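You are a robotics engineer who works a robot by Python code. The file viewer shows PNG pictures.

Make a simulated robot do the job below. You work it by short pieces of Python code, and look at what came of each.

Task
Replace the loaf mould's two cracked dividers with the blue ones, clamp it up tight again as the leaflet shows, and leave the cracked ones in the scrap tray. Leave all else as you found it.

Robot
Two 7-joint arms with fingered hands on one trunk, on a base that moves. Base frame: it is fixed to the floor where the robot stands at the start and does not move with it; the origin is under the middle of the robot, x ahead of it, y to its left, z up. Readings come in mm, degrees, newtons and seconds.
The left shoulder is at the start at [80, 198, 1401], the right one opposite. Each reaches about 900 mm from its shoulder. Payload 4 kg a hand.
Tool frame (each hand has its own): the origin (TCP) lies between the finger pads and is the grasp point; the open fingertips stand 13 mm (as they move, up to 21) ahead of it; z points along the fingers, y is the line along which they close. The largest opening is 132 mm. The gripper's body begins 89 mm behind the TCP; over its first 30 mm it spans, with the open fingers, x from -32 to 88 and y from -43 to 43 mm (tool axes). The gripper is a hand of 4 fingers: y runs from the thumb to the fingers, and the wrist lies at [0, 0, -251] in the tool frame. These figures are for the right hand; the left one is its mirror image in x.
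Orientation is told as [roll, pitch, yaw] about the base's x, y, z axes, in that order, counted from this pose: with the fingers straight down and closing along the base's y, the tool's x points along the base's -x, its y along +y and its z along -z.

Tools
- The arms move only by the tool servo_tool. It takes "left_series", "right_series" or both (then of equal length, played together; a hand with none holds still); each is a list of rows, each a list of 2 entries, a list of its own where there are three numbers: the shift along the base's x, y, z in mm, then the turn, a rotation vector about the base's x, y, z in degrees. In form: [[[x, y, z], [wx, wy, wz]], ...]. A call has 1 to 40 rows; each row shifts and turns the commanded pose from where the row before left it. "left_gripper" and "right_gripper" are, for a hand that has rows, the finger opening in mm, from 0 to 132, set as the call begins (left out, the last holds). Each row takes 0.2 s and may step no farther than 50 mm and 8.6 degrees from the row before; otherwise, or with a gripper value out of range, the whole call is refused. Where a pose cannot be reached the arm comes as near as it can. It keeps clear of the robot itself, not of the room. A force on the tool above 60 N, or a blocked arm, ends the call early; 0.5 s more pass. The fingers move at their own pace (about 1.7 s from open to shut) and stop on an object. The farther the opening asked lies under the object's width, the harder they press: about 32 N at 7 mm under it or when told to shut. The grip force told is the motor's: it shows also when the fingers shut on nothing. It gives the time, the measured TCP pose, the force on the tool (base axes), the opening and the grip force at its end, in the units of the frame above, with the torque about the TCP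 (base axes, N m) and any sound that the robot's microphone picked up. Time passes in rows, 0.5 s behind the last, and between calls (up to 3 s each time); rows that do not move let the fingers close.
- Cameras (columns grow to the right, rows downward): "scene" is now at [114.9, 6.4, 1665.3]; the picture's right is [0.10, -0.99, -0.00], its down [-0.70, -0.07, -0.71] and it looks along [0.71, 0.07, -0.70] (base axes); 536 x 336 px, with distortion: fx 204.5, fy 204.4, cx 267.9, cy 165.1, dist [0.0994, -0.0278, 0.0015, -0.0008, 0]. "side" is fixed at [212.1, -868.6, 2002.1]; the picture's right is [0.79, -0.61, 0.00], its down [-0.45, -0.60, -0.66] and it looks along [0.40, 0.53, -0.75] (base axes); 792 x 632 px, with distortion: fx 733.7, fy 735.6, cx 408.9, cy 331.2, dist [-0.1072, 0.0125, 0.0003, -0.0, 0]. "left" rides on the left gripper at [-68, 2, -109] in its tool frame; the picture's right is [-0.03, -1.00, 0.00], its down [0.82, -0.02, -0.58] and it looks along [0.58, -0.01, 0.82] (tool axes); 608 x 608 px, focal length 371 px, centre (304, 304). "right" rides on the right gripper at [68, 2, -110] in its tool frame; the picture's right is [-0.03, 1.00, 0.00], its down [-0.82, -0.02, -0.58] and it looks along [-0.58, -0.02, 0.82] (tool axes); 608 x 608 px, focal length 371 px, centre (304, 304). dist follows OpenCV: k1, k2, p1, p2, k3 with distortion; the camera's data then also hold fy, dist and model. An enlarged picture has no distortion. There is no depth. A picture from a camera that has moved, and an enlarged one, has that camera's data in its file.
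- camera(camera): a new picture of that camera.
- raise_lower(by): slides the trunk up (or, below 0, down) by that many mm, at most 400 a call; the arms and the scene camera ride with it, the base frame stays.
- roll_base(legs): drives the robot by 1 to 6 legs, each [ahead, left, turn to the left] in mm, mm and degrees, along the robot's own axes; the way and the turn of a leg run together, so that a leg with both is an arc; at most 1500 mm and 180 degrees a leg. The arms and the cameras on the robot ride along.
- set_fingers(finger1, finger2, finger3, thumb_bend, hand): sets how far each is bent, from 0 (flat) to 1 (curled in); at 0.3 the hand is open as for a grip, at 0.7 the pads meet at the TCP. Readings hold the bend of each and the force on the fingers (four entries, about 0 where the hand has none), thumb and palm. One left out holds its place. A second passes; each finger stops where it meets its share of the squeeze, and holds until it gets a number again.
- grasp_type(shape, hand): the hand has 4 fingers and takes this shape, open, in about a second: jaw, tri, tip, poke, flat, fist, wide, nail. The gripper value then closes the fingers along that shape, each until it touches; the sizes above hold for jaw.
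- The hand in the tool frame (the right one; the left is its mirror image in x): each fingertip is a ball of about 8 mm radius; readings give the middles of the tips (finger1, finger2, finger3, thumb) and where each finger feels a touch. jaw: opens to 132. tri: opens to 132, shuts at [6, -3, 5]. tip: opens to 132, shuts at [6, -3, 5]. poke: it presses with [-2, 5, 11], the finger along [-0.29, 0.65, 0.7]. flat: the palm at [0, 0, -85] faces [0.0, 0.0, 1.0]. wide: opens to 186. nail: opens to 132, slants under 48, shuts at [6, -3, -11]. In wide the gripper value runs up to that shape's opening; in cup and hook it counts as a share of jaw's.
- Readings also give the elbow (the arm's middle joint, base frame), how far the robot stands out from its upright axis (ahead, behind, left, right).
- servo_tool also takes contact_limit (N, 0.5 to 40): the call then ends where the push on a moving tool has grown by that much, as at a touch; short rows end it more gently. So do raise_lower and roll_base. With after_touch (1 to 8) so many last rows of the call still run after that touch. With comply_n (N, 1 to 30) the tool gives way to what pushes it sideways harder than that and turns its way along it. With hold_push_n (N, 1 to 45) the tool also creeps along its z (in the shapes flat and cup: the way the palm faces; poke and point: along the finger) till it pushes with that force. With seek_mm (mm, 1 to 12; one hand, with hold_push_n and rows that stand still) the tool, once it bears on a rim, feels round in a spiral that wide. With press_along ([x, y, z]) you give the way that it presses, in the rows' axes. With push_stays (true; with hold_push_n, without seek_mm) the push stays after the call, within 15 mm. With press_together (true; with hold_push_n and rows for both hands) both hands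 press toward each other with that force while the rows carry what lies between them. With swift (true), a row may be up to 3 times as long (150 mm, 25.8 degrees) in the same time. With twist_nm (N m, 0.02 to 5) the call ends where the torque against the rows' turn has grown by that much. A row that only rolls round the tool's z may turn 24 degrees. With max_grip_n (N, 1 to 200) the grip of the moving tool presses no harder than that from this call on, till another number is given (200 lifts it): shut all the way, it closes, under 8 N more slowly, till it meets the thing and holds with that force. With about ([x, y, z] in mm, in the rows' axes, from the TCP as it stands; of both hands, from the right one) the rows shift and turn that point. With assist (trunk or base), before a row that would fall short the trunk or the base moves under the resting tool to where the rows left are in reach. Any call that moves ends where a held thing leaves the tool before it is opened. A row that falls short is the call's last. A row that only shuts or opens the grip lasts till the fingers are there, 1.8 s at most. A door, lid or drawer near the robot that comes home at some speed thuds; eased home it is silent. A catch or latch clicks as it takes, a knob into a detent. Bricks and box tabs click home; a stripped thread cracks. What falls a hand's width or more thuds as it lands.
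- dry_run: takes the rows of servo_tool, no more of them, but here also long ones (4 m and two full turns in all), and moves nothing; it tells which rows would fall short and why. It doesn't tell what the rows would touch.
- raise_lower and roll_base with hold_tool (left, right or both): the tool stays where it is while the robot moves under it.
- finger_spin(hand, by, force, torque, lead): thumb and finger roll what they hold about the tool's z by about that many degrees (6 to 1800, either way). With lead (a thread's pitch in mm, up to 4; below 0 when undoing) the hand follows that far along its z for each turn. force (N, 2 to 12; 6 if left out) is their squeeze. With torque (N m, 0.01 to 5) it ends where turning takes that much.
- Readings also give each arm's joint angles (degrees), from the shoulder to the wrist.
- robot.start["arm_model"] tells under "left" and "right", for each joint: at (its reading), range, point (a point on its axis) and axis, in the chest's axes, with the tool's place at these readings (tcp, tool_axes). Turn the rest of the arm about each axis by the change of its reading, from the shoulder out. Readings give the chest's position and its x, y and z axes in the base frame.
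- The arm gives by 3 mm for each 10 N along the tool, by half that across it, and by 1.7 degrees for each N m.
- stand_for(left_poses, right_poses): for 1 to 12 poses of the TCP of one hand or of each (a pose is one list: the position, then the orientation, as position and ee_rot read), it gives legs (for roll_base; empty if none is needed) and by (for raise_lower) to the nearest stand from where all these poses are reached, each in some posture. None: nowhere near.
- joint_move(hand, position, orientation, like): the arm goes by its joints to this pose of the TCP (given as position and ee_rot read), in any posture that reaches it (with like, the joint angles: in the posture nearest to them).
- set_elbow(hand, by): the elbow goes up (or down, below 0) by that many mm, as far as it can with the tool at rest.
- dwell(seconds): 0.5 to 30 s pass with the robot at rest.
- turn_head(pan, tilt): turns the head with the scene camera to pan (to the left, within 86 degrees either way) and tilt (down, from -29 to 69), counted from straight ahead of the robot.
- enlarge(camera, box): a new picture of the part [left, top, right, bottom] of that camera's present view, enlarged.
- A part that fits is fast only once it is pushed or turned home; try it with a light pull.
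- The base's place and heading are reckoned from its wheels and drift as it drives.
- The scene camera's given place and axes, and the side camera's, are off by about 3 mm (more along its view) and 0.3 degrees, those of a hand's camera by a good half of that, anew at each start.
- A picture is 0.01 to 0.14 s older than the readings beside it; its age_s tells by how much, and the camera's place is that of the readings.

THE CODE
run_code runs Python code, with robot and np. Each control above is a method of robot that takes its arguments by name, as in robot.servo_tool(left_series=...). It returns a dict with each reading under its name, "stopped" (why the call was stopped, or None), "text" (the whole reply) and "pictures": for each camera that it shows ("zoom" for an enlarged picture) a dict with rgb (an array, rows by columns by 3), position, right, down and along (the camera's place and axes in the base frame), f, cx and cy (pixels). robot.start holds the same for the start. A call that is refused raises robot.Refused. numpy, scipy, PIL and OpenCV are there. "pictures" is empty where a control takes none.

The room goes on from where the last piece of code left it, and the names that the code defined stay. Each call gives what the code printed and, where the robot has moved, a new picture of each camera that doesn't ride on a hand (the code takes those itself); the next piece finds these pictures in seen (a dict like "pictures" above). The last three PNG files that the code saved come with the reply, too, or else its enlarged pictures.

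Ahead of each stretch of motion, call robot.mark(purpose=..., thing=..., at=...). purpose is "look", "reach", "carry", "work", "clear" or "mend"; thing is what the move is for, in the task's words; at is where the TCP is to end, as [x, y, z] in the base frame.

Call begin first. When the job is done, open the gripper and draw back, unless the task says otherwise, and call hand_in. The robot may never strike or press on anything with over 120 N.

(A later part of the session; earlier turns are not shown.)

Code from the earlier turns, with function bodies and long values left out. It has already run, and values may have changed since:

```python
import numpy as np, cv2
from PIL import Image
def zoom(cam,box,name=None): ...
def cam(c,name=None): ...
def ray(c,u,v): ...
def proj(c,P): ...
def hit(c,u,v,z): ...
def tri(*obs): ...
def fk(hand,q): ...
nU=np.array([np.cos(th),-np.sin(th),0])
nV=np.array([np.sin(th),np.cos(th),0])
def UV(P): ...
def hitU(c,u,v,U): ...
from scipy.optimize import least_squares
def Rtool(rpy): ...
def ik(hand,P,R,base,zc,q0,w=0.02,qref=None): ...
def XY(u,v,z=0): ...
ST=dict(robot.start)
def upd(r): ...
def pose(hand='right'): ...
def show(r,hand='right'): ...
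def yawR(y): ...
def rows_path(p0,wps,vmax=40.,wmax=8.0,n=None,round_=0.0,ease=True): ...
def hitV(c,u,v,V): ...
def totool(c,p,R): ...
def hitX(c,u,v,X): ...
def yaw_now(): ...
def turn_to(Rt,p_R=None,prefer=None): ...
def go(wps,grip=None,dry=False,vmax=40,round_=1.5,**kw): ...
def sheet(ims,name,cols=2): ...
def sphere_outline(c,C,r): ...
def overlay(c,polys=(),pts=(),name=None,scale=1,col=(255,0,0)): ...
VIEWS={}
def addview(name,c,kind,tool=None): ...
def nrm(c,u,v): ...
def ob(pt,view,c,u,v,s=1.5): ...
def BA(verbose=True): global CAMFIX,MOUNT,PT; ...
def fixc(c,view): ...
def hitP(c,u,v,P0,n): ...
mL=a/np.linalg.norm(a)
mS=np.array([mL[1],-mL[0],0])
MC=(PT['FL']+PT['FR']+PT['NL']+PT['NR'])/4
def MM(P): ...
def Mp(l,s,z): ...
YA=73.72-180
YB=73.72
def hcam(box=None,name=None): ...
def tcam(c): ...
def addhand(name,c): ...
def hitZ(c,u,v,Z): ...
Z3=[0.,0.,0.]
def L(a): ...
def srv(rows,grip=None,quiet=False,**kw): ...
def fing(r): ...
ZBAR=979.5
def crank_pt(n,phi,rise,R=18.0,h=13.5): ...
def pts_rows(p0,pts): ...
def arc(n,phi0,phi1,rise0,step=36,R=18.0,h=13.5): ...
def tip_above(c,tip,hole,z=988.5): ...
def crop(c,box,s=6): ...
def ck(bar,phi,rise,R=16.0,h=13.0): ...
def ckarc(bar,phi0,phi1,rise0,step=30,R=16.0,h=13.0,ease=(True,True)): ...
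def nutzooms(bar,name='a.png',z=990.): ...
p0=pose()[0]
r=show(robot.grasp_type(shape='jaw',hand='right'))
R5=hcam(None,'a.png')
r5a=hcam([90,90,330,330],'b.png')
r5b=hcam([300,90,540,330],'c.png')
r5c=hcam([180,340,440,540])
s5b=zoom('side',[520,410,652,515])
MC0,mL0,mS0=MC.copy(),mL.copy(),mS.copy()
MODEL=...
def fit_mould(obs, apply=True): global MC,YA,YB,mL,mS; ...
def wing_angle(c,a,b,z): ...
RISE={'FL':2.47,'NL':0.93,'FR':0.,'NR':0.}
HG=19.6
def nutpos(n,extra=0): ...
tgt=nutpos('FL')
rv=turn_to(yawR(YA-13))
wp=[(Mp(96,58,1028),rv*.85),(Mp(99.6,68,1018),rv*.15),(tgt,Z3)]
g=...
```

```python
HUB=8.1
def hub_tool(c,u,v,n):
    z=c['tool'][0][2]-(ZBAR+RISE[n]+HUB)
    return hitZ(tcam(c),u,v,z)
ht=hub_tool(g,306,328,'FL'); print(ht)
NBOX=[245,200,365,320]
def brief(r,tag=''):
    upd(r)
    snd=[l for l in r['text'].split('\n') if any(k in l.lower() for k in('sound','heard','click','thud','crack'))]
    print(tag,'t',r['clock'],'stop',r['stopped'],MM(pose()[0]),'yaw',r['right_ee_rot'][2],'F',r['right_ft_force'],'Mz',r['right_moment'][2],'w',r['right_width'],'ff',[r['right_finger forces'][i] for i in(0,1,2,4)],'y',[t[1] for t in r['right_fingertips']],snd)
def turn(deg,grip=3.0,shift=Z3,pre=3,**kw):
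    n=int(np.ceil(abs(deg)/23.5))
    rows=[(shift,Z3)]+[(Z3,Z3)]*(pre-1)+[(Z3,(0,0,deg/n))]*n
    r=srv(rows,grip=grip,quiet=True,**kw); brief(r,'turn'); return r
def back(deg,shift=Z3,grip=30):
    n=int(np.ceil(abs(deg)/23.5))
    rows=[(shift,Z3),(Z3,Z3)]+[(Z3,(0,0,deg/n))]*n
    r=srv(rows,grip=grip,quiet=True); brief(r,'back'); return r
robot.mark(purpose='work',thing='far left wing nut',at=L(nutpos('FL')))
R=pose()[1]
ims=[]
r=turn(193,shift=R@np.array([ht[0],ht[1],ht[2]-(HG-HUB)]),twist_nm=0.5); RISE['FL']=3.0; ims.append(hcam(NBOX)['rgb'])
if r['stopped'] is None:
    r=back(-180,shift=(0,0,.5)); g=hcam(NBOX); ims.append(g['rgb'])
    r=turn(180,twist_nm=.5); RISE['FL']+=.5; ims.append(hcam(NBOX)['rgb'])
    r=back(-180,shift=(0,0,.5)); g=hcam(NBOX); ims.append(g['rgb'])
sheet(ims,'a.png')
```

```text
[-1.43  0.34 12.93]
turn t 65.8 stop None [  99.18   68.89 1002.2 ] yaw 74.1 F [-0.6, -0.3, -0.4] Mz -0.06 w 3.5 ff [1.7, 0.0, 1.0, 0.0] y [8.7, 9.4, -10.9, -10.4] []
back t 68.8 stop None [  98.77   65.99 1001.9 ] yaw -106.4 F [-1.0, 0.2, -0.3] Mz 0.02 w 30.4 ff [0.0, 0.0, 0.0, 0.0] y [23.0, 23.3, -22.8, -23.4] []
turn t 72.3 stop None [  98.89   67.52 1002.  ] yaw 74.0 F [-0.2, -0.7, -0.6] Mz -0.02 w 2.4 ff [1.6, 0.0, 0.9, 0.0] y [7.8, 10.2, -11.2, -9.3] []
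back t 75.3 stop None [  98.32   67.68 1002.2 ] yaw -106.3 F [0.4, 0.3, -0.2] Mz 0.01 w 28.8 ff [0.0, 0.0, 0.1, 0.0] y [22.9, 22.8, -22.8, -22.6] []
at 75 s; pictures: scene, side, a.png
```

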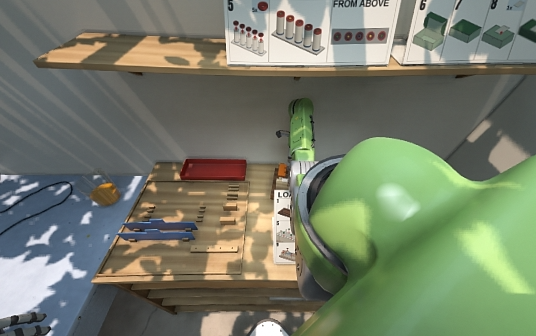

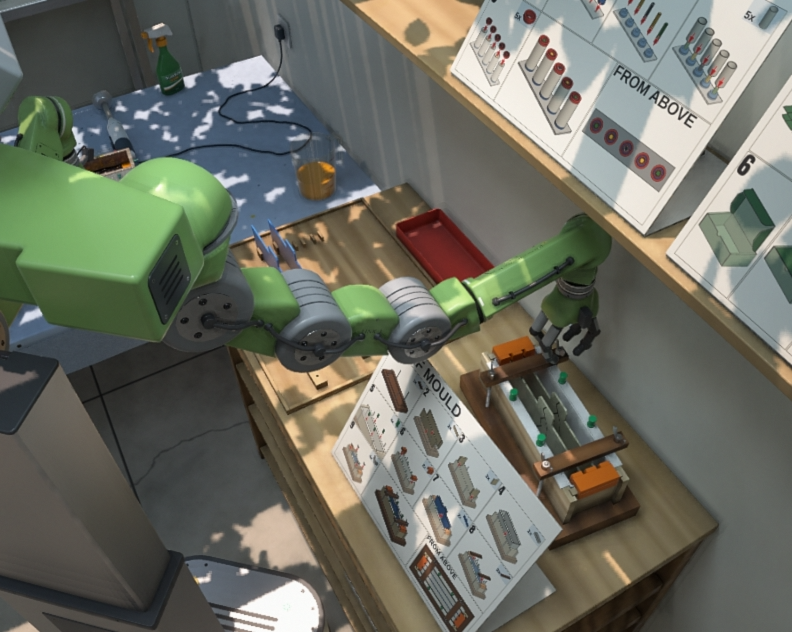

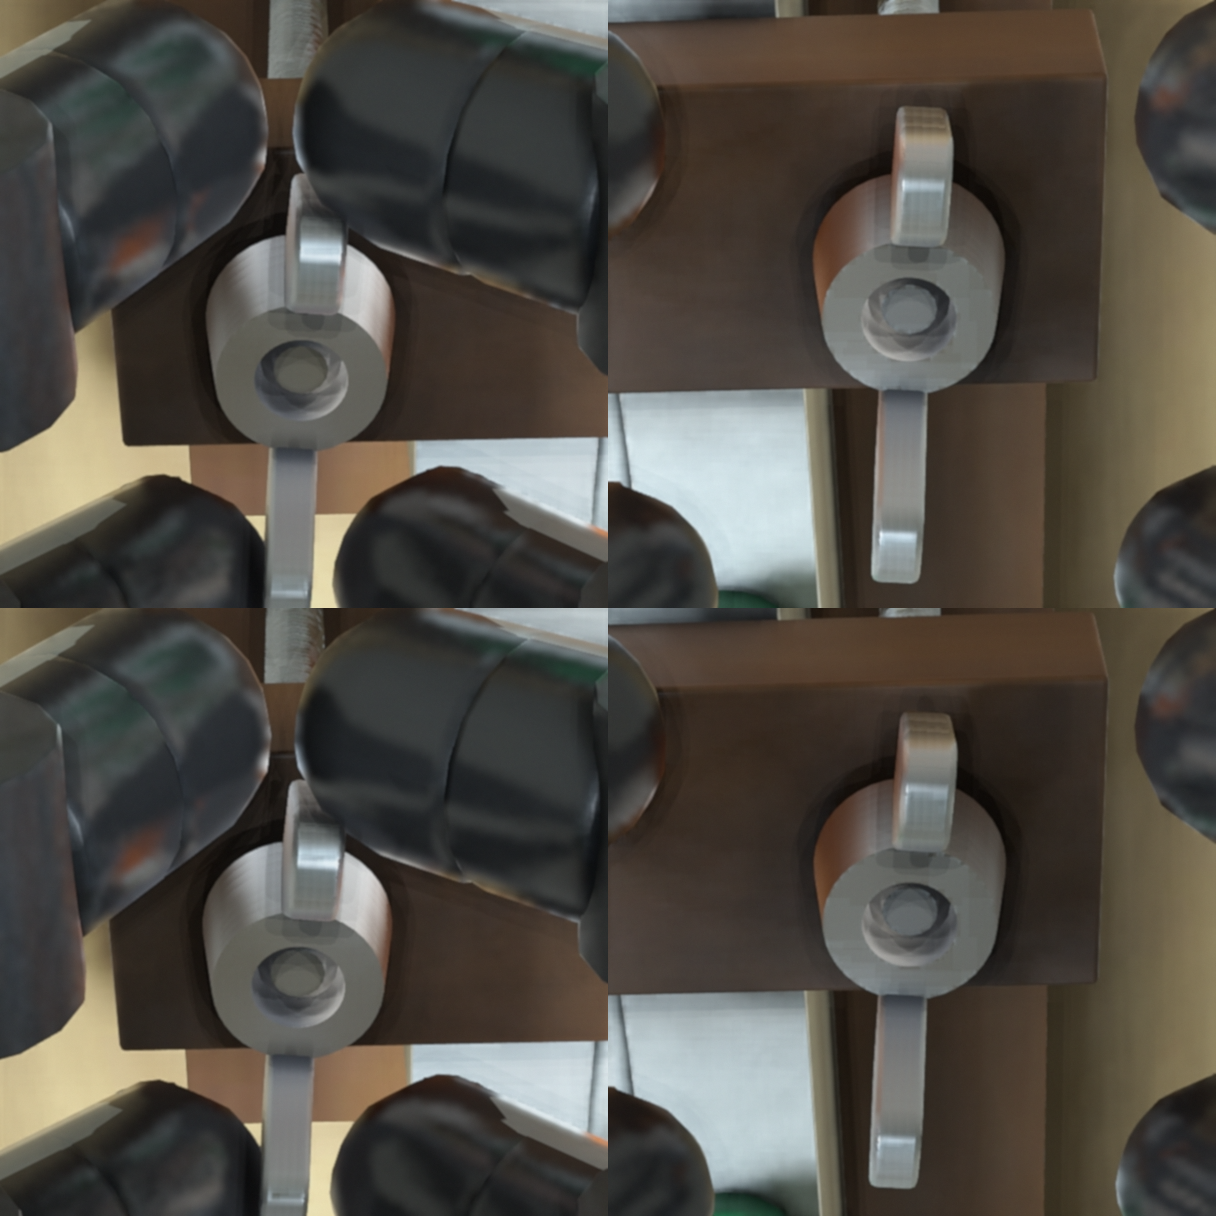

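```python
sz=zoom('side',[530,325,610,385]); sc=fixc(sz,'S'); p,R=pose()
tips=[p+R@np.array(t) for t in [(18.2,22.9,5),(-18.2,22.9,5),(-18.2,-22.9,5),(18.2,-22.9,5)]]
T=tcam(g)
cand=[p+R@hitZ(T,302,316,z) for z in (7.4,9.5,11.5)]
im=overlay(sz,[sphere_outline(sc,t,8) for t in tips],pts=[proj(sc,c) for c in cand],scale=1.5,name='a.png')
print([proj(sc,c)*1.5 for c in cand],[proj(sc,t)*1.5 for t in tips])
```

```text
[array([439.57, 368.17]), array([441.41, 386.05]), array([443.16, 403.05])] [array([542.68, 214.6 ]), array([691.88, 424.7 ]), array([359.03, 531.72]), array([214.29, 318.03])]
at 75 s; pictures: a.png
```

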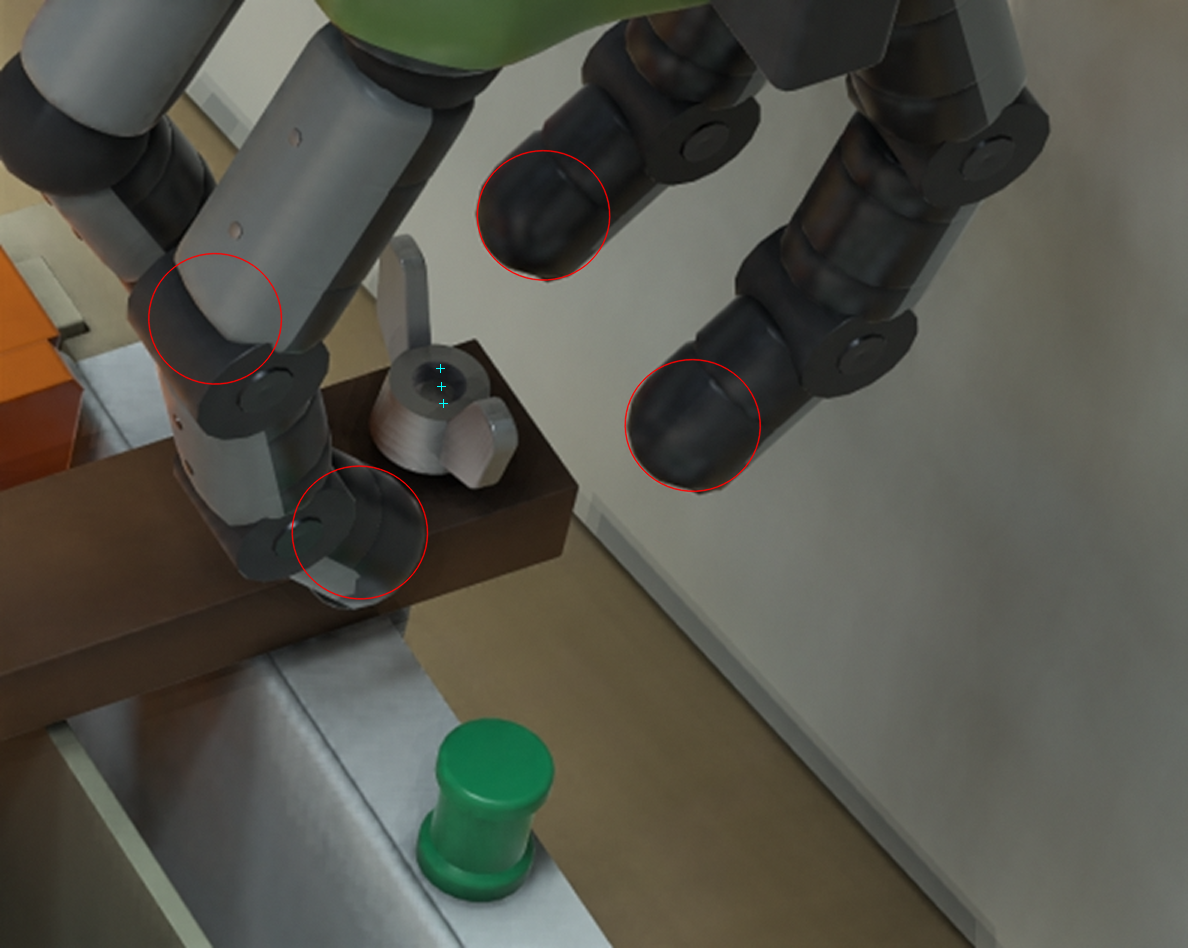

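```python
ZBAR=981.0; HUB=9.0; HG=19.0
def ok(r,fmax=6): return r['stopped'] is None and np.linalg.norm(r['right_ft_force'])<fmax
def strokes(n,k,sgn=1,shift=Z3,first=180,last_back=True,tw=0.5):
    ims=[]
    for i in range(k):
        r=turn(sgn*(first if i==0 else 180),shift=shift if i==0 else Z3,twist_nm=tw); RISE[n]+=sgn*.5
        if i in(0,k-1): ims.append(hcam(NBOX)['rgb'])
        if not ok(r): print('HALT'); ims.append(hcam(NBOX)['rgb']); break
        if i<k-1 or last_back:
            r=back(-sgn*180,shift=(0,0,sgn*.5))
            if i in(0,k-1): ims.append(hcam(NBOX)['rgb'])
            if not ok(r): print('HALT'); break
    sheet(ims,'a.png'); print(RISE)
strokes('FL',8,shift=2.4*mL+np.array([0,0,1.1]))
sz=zoom('side',[530,325,610,385],'b.png')
```

```text
turn t 78.0 stop None [ 100.71   68.76 1003.7 ] yaw 73.9 F [-0.1, -0.5, -0.3] Mz -0.04 w 2.7 ff [1.5, 0.0, 1.2, 0.0] y [9.7, 9.8, -9.4, -9.9] []
back t 80.8 stop None [ 100.74   68.86 1003.9 ] yaw -106.3 F [-0.9, -0.1, 0.0] Mz 0.0 w 29.0 ff [0.1, 0.0, 0.0, 0.1] y [22.4, 23.4, -23.3, -22.8] []
turn t 84.4 stop None [ 101.05   66.69 1003.4 ] yaw 74.0 F [0.5, 0.5, -0.6] Mz -0.03 w 3.4 ff [0.1, 0.0, 0.0, 0.0] y [8.4, 9.8, -10.0, -9.5] []
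back t 87.4 stop None [ 101.16   68.53 1004.5 ] yaw -106.3 F [-0.9, 0.5, 0.1] Mz -0.01 w 30.2 ff [0.0, 0.0, 0.0, 0.0] y [23.0, 23.2, -22.6, -22.8] []
turn t 90.9 stop None [ 101.78   68.14 1004.2 ] yaw 74.1 F [0.0, -0.4, 0.0] Mz 0.03 w 4.3 ff [6.0, 5.4, 5.3, 5.9] y [8.7, 7.2, -6.7, -7.2] []
back t 94.5 stop None [ 101.03   68.78 1005.9 ] yaw -106.4 F [0.4, -0.6, 0.7] Mz -0.01 w 30.0 ff [0.0, 0.1, 0.0, 0.0] y [23.1, 23.0, -23.0, -23.0] []
turn t 98.3 stop None [ 100.49   67.99 1004.8 ] yaw 74.0 F [-1.9, -2.3, -0.7] Mz 0.02 w 3.6 ff [5.2, 5.0, 5.0, 5.5] y [7.2, 8.1, -7.2, -7.7] []
back t 101.8 stop None [ 101.89   67.07 1004.5 ] yaw -106.4 F [-0.6, -0.1, 0.4] Mz -0.02 w 28.9 ff [0.0, 0.0, 0.0, 0.0] y [23.6, 22.3, -23.0, -22.6] []
turn t 105.3 stop None [ 101.35   67.02 1004.2 ] yaw 73.9 F [-0.4, -1.3, -0.2] Mz 0.01 w 4.2 ff [6.7, 6.1, 6.2, 6.8] y [7.4, 7.4, -8.2, -7.1] []
back t 108.8 stop None [ 101.93   66.85 1004.4 ] yaw -106.5 F [-0.3, 0.3, 0.5] Mz -0.01 w 28.5 ff [0.1, 0.1, 0.0, 0.0] y [23.6, 22.1, -22.6, -21.5] []
turn t 112.3 stop None [ 101.06   67.83 1005.9 ] yaw 73.8 F [0.2, -0.4, -0.1] Mz 0.06 w 2.4 ff [2.2, 1.5, 1.7, 2.3] y [8.8, 7.9, -8.6, -7.0] []
back t 115.8 stop None [ 100.32   68.15 1006.7 ] yaw -106.4 F [0.1, -0.9, 0.2] Mz -0.03 w 30.1 ff [0.0, 0.1, 0.0, 0.0] y [23.0, 21.7, -22.8, -22.6] []
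turn t 119.3 stop None [ 101.22   67.99 1006.6 ] yaw 74.2 F [0.4, -0.1, -0.7] Mz 0.01 w 4.4 ff [3.6, 4.6, 4.5, 4.0] y [6.9, 8.6, -6.3, -7.6] []
back t 122.8 stop None [ 100.25   66.81 1006.9 ] yaw -106.1 F [-0.4, -0.9, 0.2] Mz 0.0 w 29.2 ff [0.0, 0.1, 0.1, 0.0] y [21.7, 22.5, -21.7, -23.0] []
turn t 126.3 stop None [ 102.32   68.93 1007.4 ] yaw 73.9 F [1.1, -0.8, 0.4] Mz 0.02 w 2.6 ff [1.9, 2.7, 3.1, 2.4] y [9.2, 10.8, -6.1, -7.2] []
back t 129.9 stop None [ 102.33   68.61 1007.1 ] yaw -106.4 F [-0.3, 1.0, 0.2] Mz 0.0 w 31.0 ff [0.0, 0.0, 0.1, 0.0] y [23.2, 22.2, -22.3, -21.9] []
{'FL': 7.5, 'NL': 0.93, 'FR': 0.0, 'NR': 0.0}
at 130 s; pictures: scene, side, a.png, b.png
```

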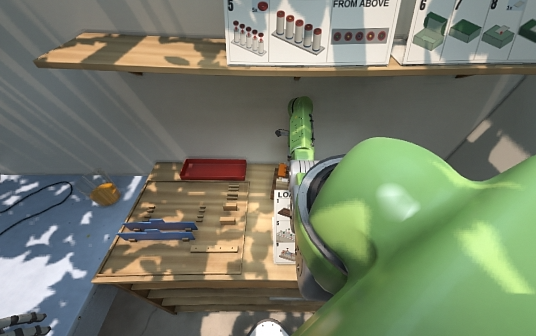

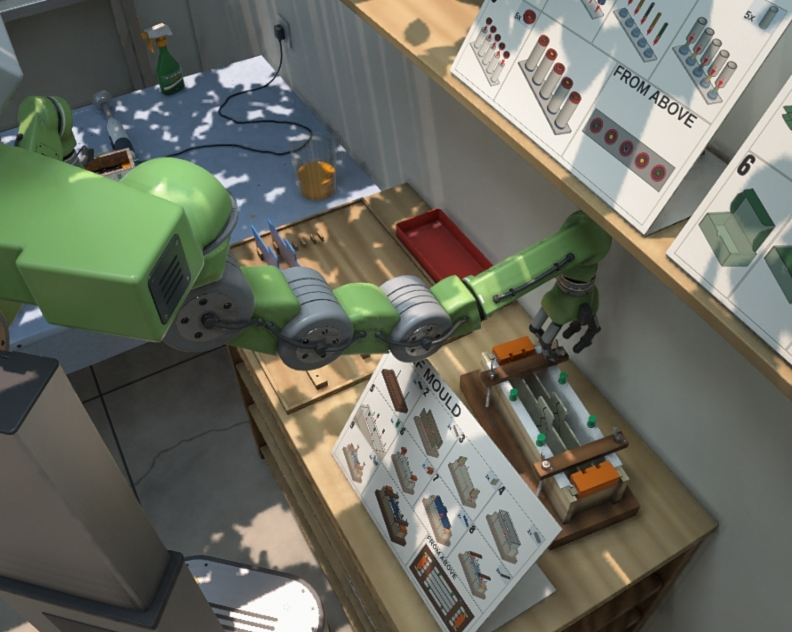

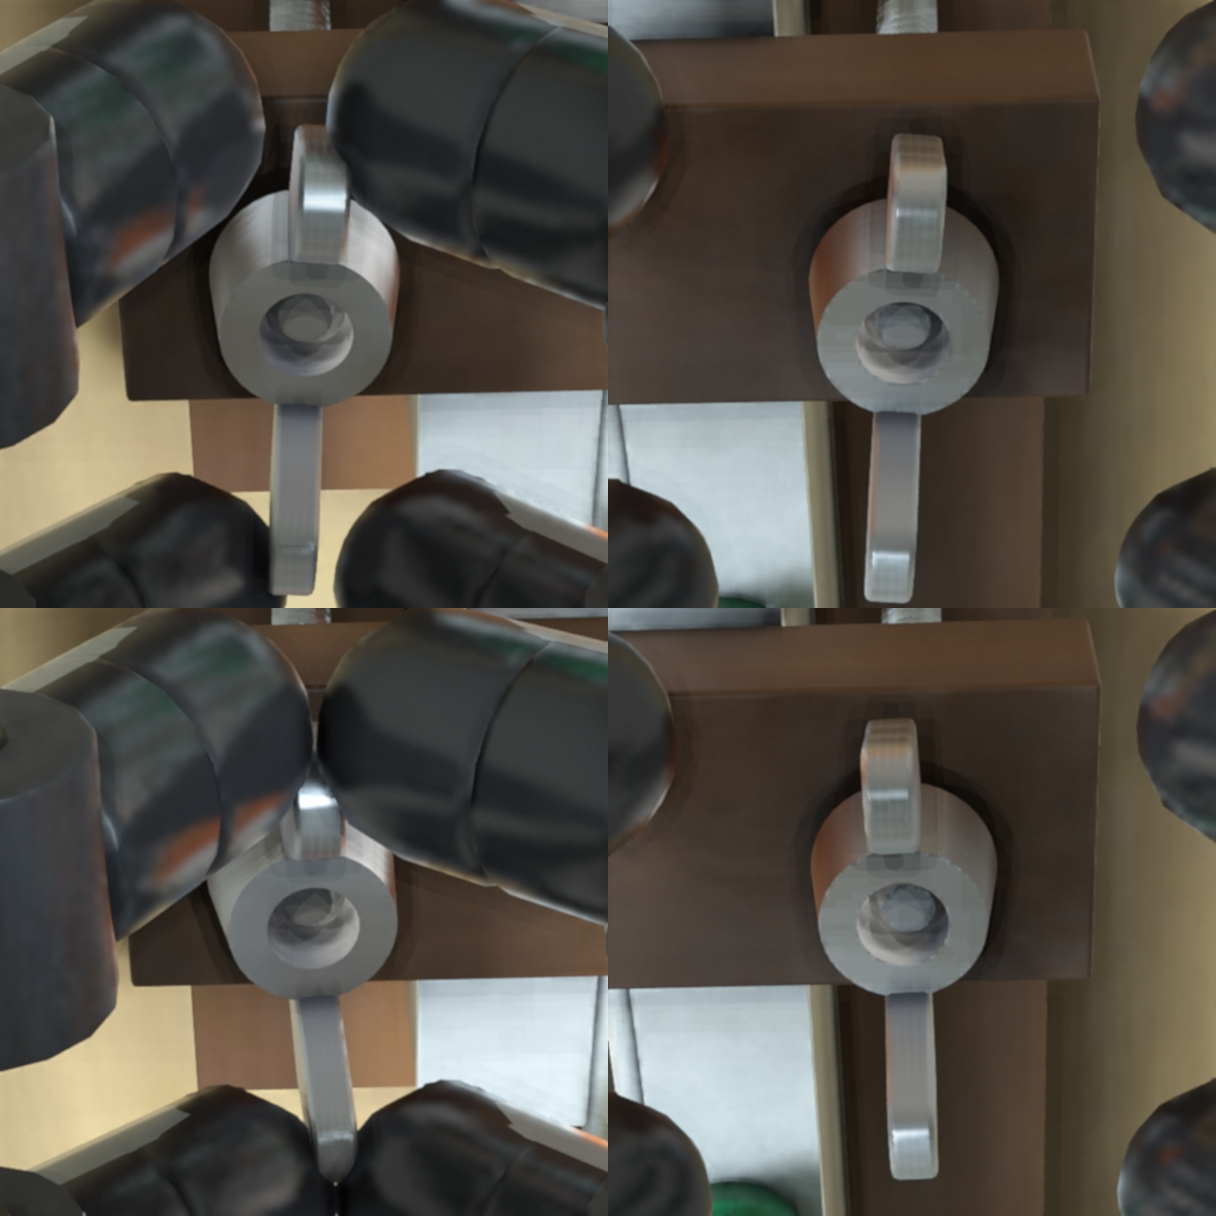

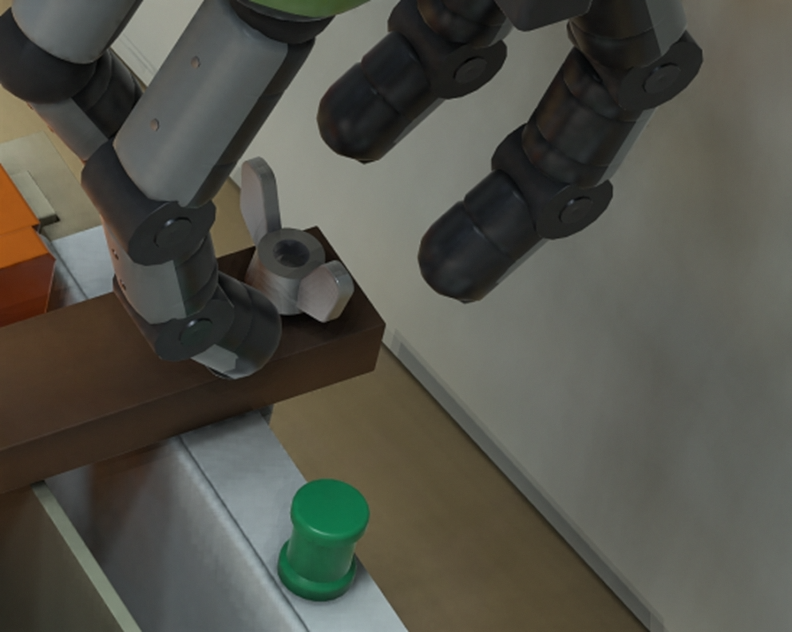

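```python
def ortho(c,z,u0=500,u1=1090,v0=-200,v1=470,s=1.6):
    us=np.arange(u1,u0,-1/s); vs=np.arange(v1,v0,-1/s)
    U,V=np.meshgrid(us,vs,indexing='ij')
    P=U.reshape(-1,1)*nU+V.reshape(-1,1)*nV+np.array([0,0,z]); uv=proj(c,P).reshape(*U.shape,2).astype(np.float32)
    im=cv2.remap(c['rgb'],uv[...,0],uv[...,1],cv2.INTER_CUBIC)
    for u in range(550,u1,50):
        y=int((u1-u)*s); cv2.line(im,(0,y),(im.shape[1],y),(255,255,255),1); cv2.putText(im,str(u),(2,y-2),0,.45,(255,255,0),1)
    for v in range(-150,v1,50):
        x=int((v1-v)*s); cv2.line(im,(x,0),(x,im.shape[0]),(255,255,255),1); cv2.putText(im,str(v),(x+2,12),0,.45,(255,255,0),1)
    return im
hb=zoom('scene',[85,150,295,285]); 
def fixscene(c):
    d=dict(c); p,R=CAMFIX['H2']; V=VIEWS['H2']; dR=R@V['R'].T
    d['position']=np.array(c['position'])+p-V['pos']
    for k in('right','down','along'): d[k]=dR@np.array(c[k])
    return d
Image.fromarray(ortho(fixscene(hb),859)).save('a.png')
```

```text
at 130 s; pictures: a.png
```

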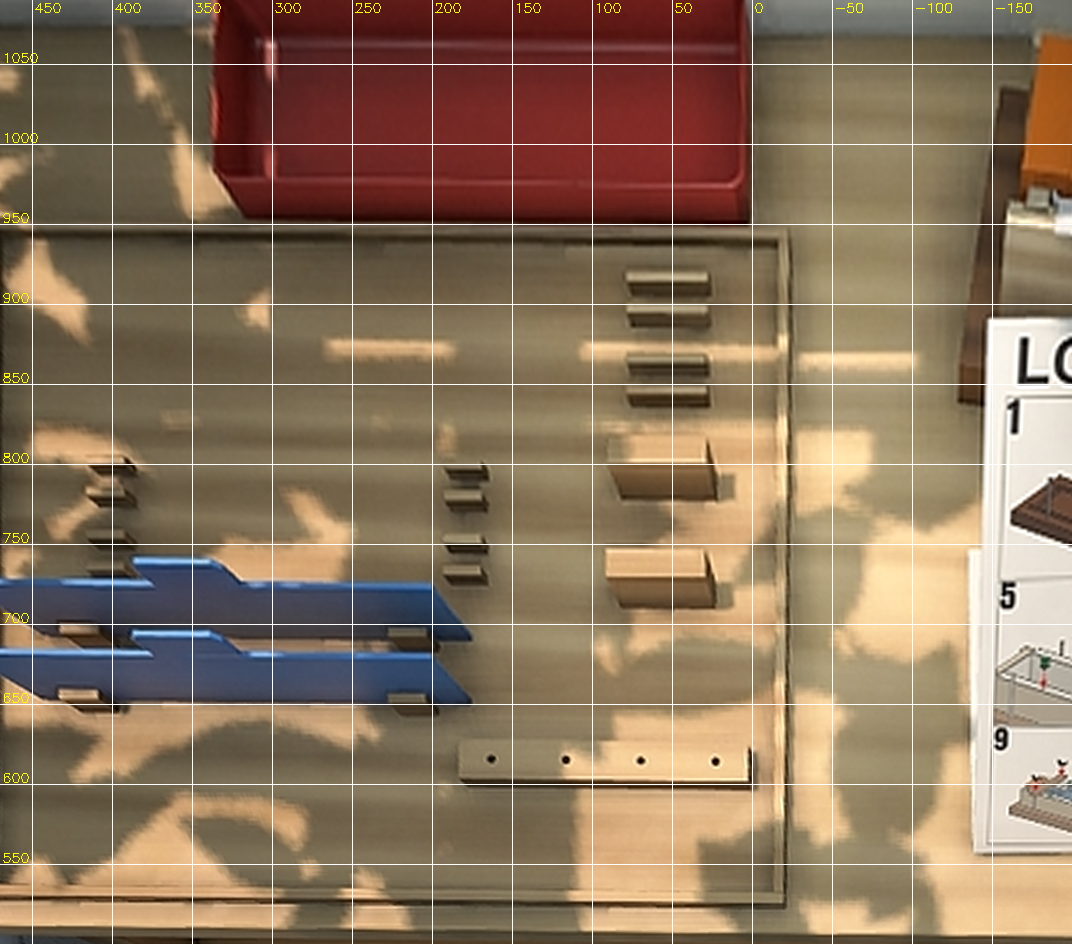

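```python
RISE['FL']=4.0
robot.mark(purpose='carry',thing='far left wing nut',at=L(XY(830,128,878)))
r=srv([((0,0,-4.0),Z3)]+[(Z3,Z3)]*6,grip=3.0,quiet=True); brief(r)
a=hcam(NBOX)
if min(r['right_finger forces'][i] for i in (0,1,2,4))>0.3:
    r=srv([((0,0,2),Z3),((0,0,4),Z3),((0,0,6),Z3),((0,0,6),Z3)],quiet=True,contact_limit=5); brief(r)
b=hcam(NBOX)
sheet([a['rgb'],b['rgb']],'a.png'); sz=zoom('side',[530,315,610,385],'b.png')
```

```text
t 131.7 stop None [ 100.39   68.75 1003.5 ] yaw -106.2 F [0.3, 1.0, 0.0] Mz 0.03 w 4.9 ff [2.4, 2.2, 2.2, 2.3] y [6.9, 8.5, -8.3, -7.8] []
 t 133.0 stop None [  98.73   68.4  1021.3 ] yaw -106.2 F [0.0, -1.1, 0.1] Mz -0.01 w 4.2 ff [3.3, 3.7, 3.8, 3.2] y [6.0, 8.5, -8.3, -7.8] []
at 133 s; pictures: scene, side, a.png, b.png
```

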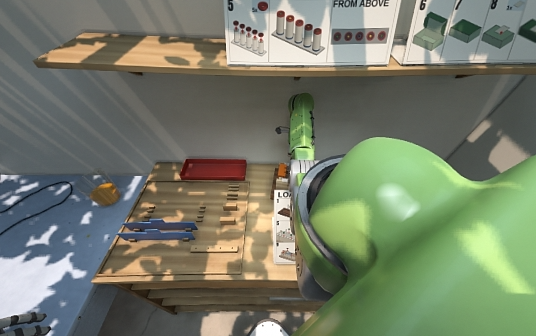

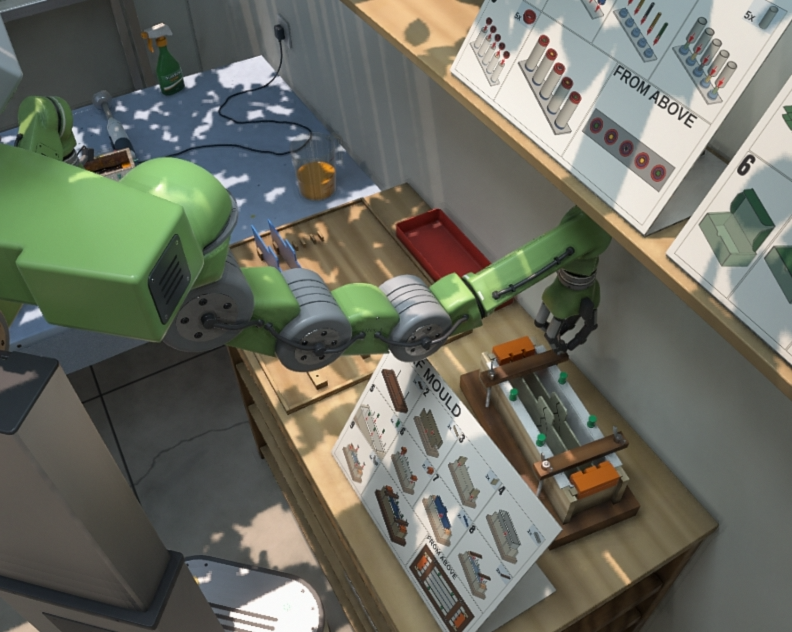

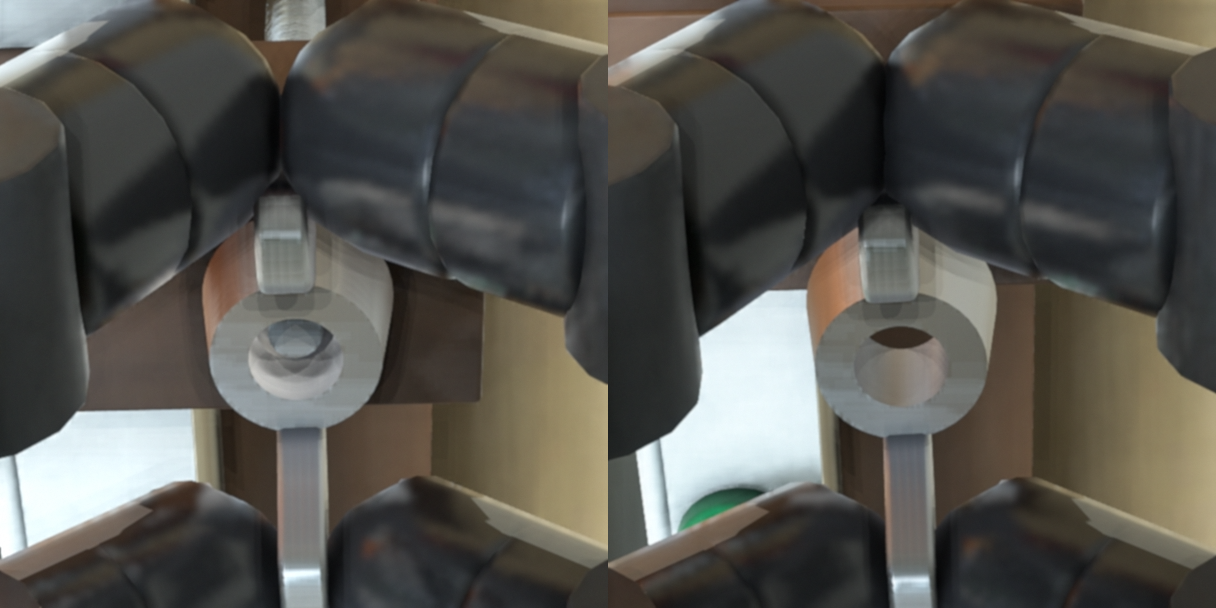

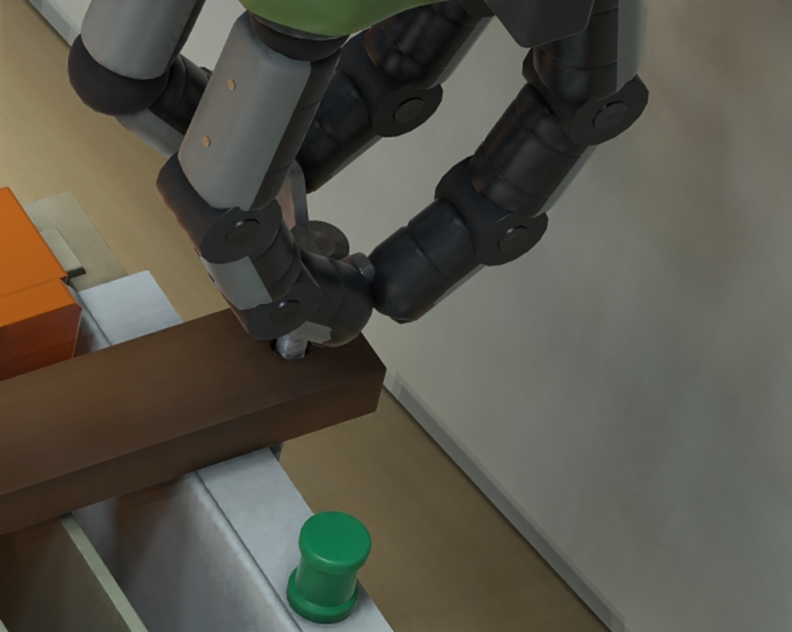

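```python
SPOT={'FL':(830,128),'NL':(785,128),'FR':(740,128),'NR':(695,128)}
ZB=859.0
def setdown(dz=16,lim=2.0,step=2.0):
    r=srv([((0,0,-step),Z3)]*int(dz/step),quiet=True,contact_limit=lim); brief(r,'down'); print(UV(pose()[0])); return r
u,v=SPOT['FL']; rv=turn_to(yawR(-88))
wp=[(XY(935,-130,1028),rv*.3),(XY(850,80,975),rv*.6),(XY(u,v,925),rv*.1),(XY(u,v,889),Z3)]
if go(wp,dry=True):
    go(wp,vmax=38,round_=1.0); 
    a=hcam([180,120,430,370])
    if ST['stopped'] is None: r=setdown(18)
    b=hcam([180,120,430,370]); sheet([a['rgb'],b['rgb']],'a.png')
```

```text
right hand would fall short: row 14 (row 14: joint 7 at its end (1 is at the shoulder); short by 11.0 mm and 0.0 degrees; another posture of the arm reaches the last pose; with assist the robot looks for a place from which the rows are in reach)
at 133 s; pictures: scene, side
```

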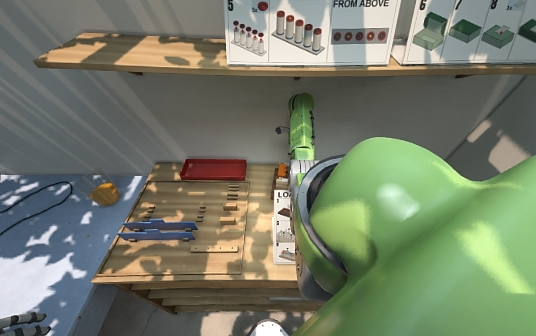

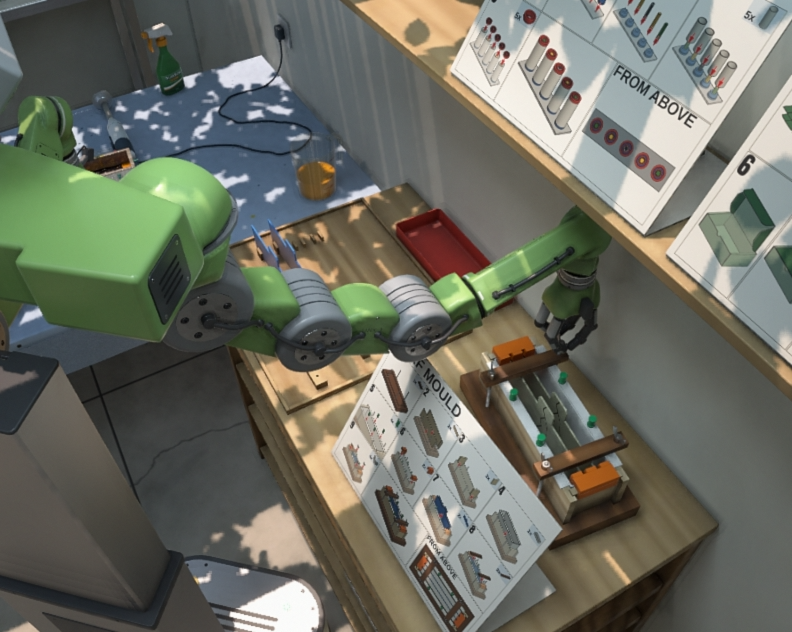

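```python
SPOT['FL']=(838,140); u,v=SPOT['FL']; rv=turn_to(yawR(-65))
wp=[(XY(935,-130,1028),rv*.3),(XY(855,90,975),rv*.6),(XY(u,v,925),rv*.1),(XY(u,v,889),Z3)]
if go(wp,dry=True):
    robot.mark(purpose='carry',thing='far left wing nut',at=L(XY(u,v,878)))
    go(wp,vmax=38,round_=1.0); 
    a=hcam([180,120,430,370])
    if ST['stopped'] is None: r=setdown(18)
    b=hcam([180,120,430,370]); sheet([a['rgb'],b['rgb']],'a.png')
```

```text
every row is in reach
t 137.3 stop: None | p [850.0, 31.1, 889.2] rot [0.0, 0.2, -64.7] F [-0.1, -0.4, -0.6] M [-0.04, -0.06, 0.01] w 3.6 g 6.0
   q [9.6, 45.3, -4.9, 46.6, 147.0, 105.3, 152.5] elbow [587.1, -129.6, 1195.1] chest [183.9, -158.8, 1415.9]
down t 139.8 stop stopped in row 9 (right hand): the force on the tool changed by as much as was asked; the commanded pose now lies on the row's line, as far along as the tool got [ 453.78 -127.75  872.  ] yaw -64.7 F [-0.3, -0.8, 1.0] Mz 0.0 w 4.7 ff [0.1, 2.6, 2.8, 2.9] y [3.7, 8.5, -8.3, -8.0] []
[838.81 142.59 872.  ]
at 140 s; pictures: scene, side, a.png
```

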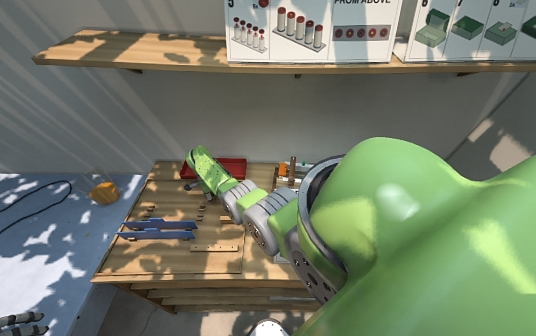

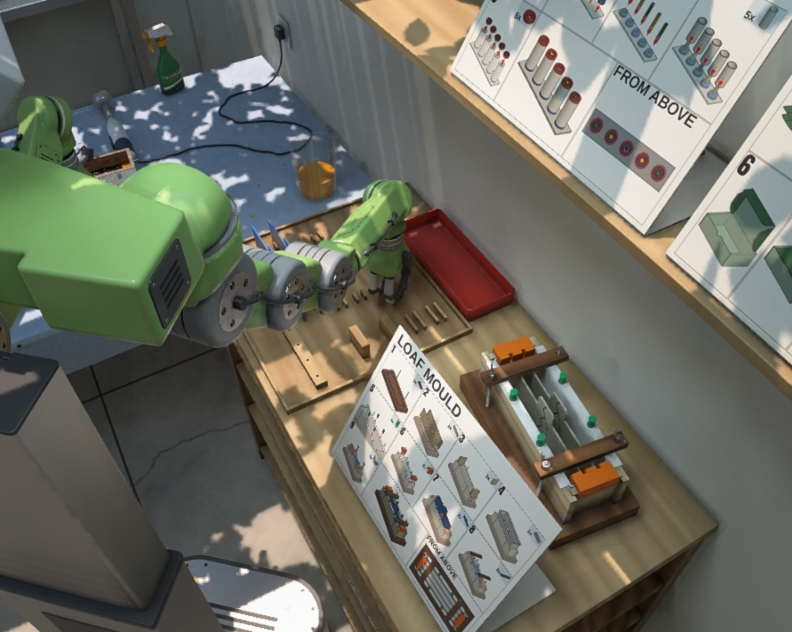

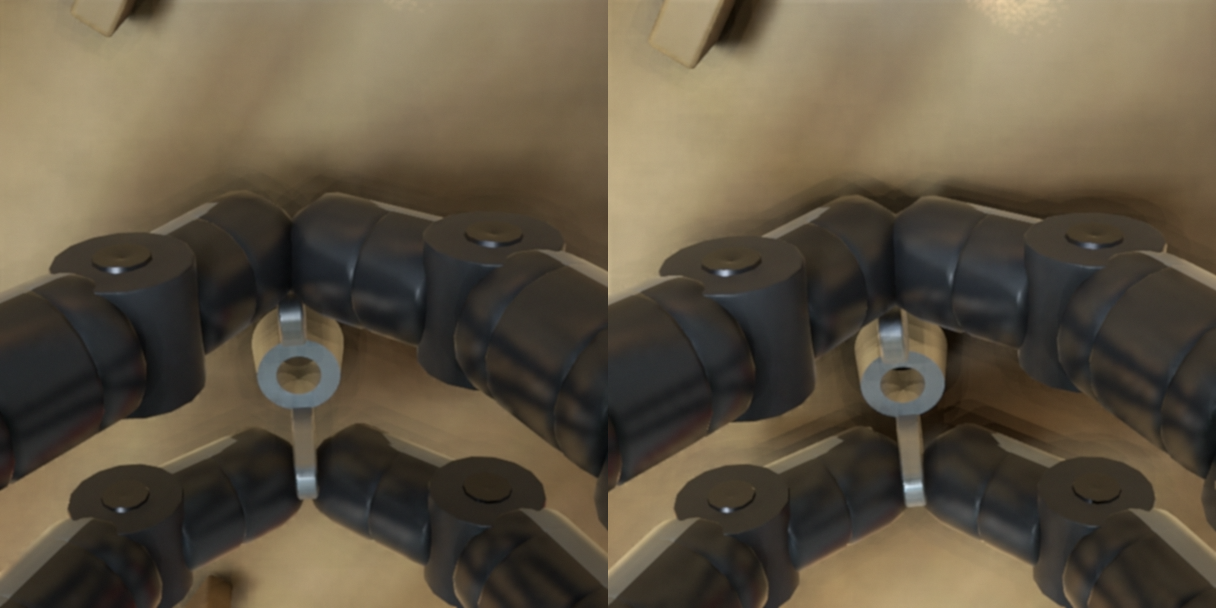

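```python
robot.mark(purpose='clear',thing='far left wing nut',at=L(pose()[0]+[0,0,30]))
r=srv([(Z3,Z3),(Z3,Z3),((0,0,5),Z3),((0,0,12),Z3),((0,0,13),Z3)],grip=30,quiet=True); brief(r)
a=hcam([205,120,405,320],'a.png'); NUTPIC={'FL':a}
rv=turn_to(yawR(YA-25))
tgt=nutpos('NL'); print(MM(tgt))
MODEL.update({'FL':(100.2,67.8,991.3),'NL':(100.2,-67.2,991.3),'FR':(-97.6,67.5,991.3),'NR':(-97.6,-67.5,991.3)})
tgt=nutpos('NL')
wp=[(XY(845,90,990),rv*.15),(XY(850,-90,1035),rv*.5),(tgt+[0,0,28],rv*.35),(tgt+[0,0,14],Z3),(tgt,Z3)]
go(wp,dry=True)
```

```text
t 141.8 stop None [ 453.67 -127.41  903.5 ] yaw -64.8 F [0.3, 0.6, 0.3] Mz 0.03 w 30.5 ff [0.0, 0.1, 0.1, 0.0] y [22.2, 22.9, -23.4, -23.1] []
[  99.6   -68.   1000.93]
every row is in reach
at 142 s; pictures: scene, side, a.png
```

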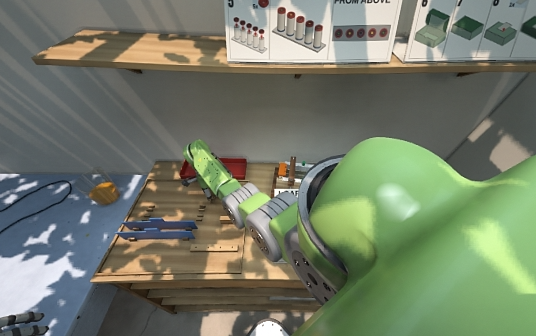

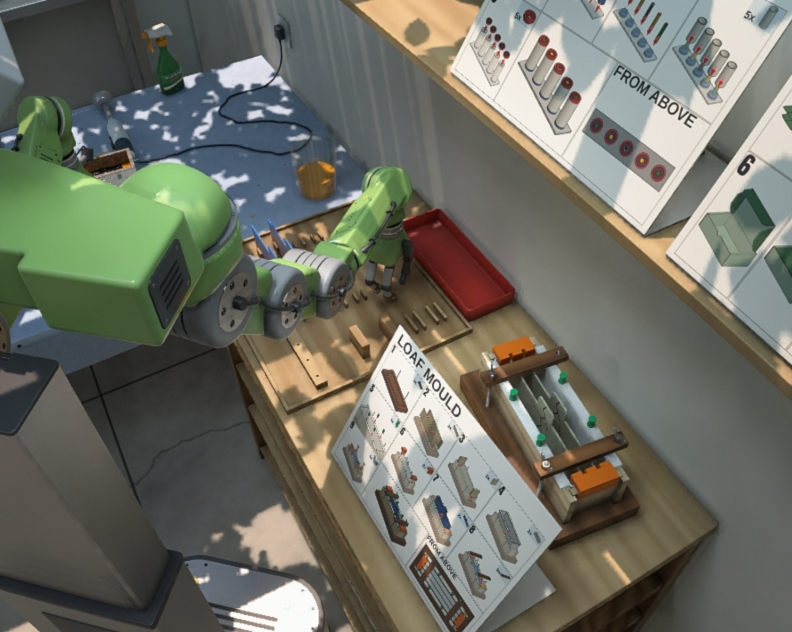

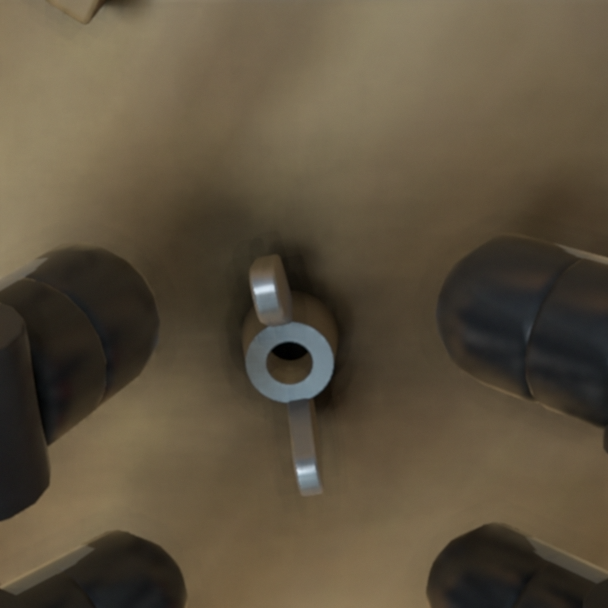

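```python
robot.mark(purpose='reach',thing='near left wing nut',at=L(tgt))
go(wp,vmax=38,round_=0.9); print(MM(pose()[0]))
g=hcam(NBOX,'a.png'); sz=zoom('side',[455,335,535,395],'b.png')
```

```text
t 145.5 stop: None | p [810.8, -326.4, 1000.8] rot [-0.6, -0.3, -131.2] F [-0.7, 0.3, -0.1] M [0.01, 0.0, -0.02] w 30.4 g 0.2
   q [49.3, 8.4, 30.0, 77.7, 110.7, 158.7, 143.0] elbow [525.0, -283.0, 1150.5] chest [182.6, -161.5, 1426.9]
[  99.94  -67.21 1000.8 ]
at 146 s; pictures: scene, side, a.png, b.png
```

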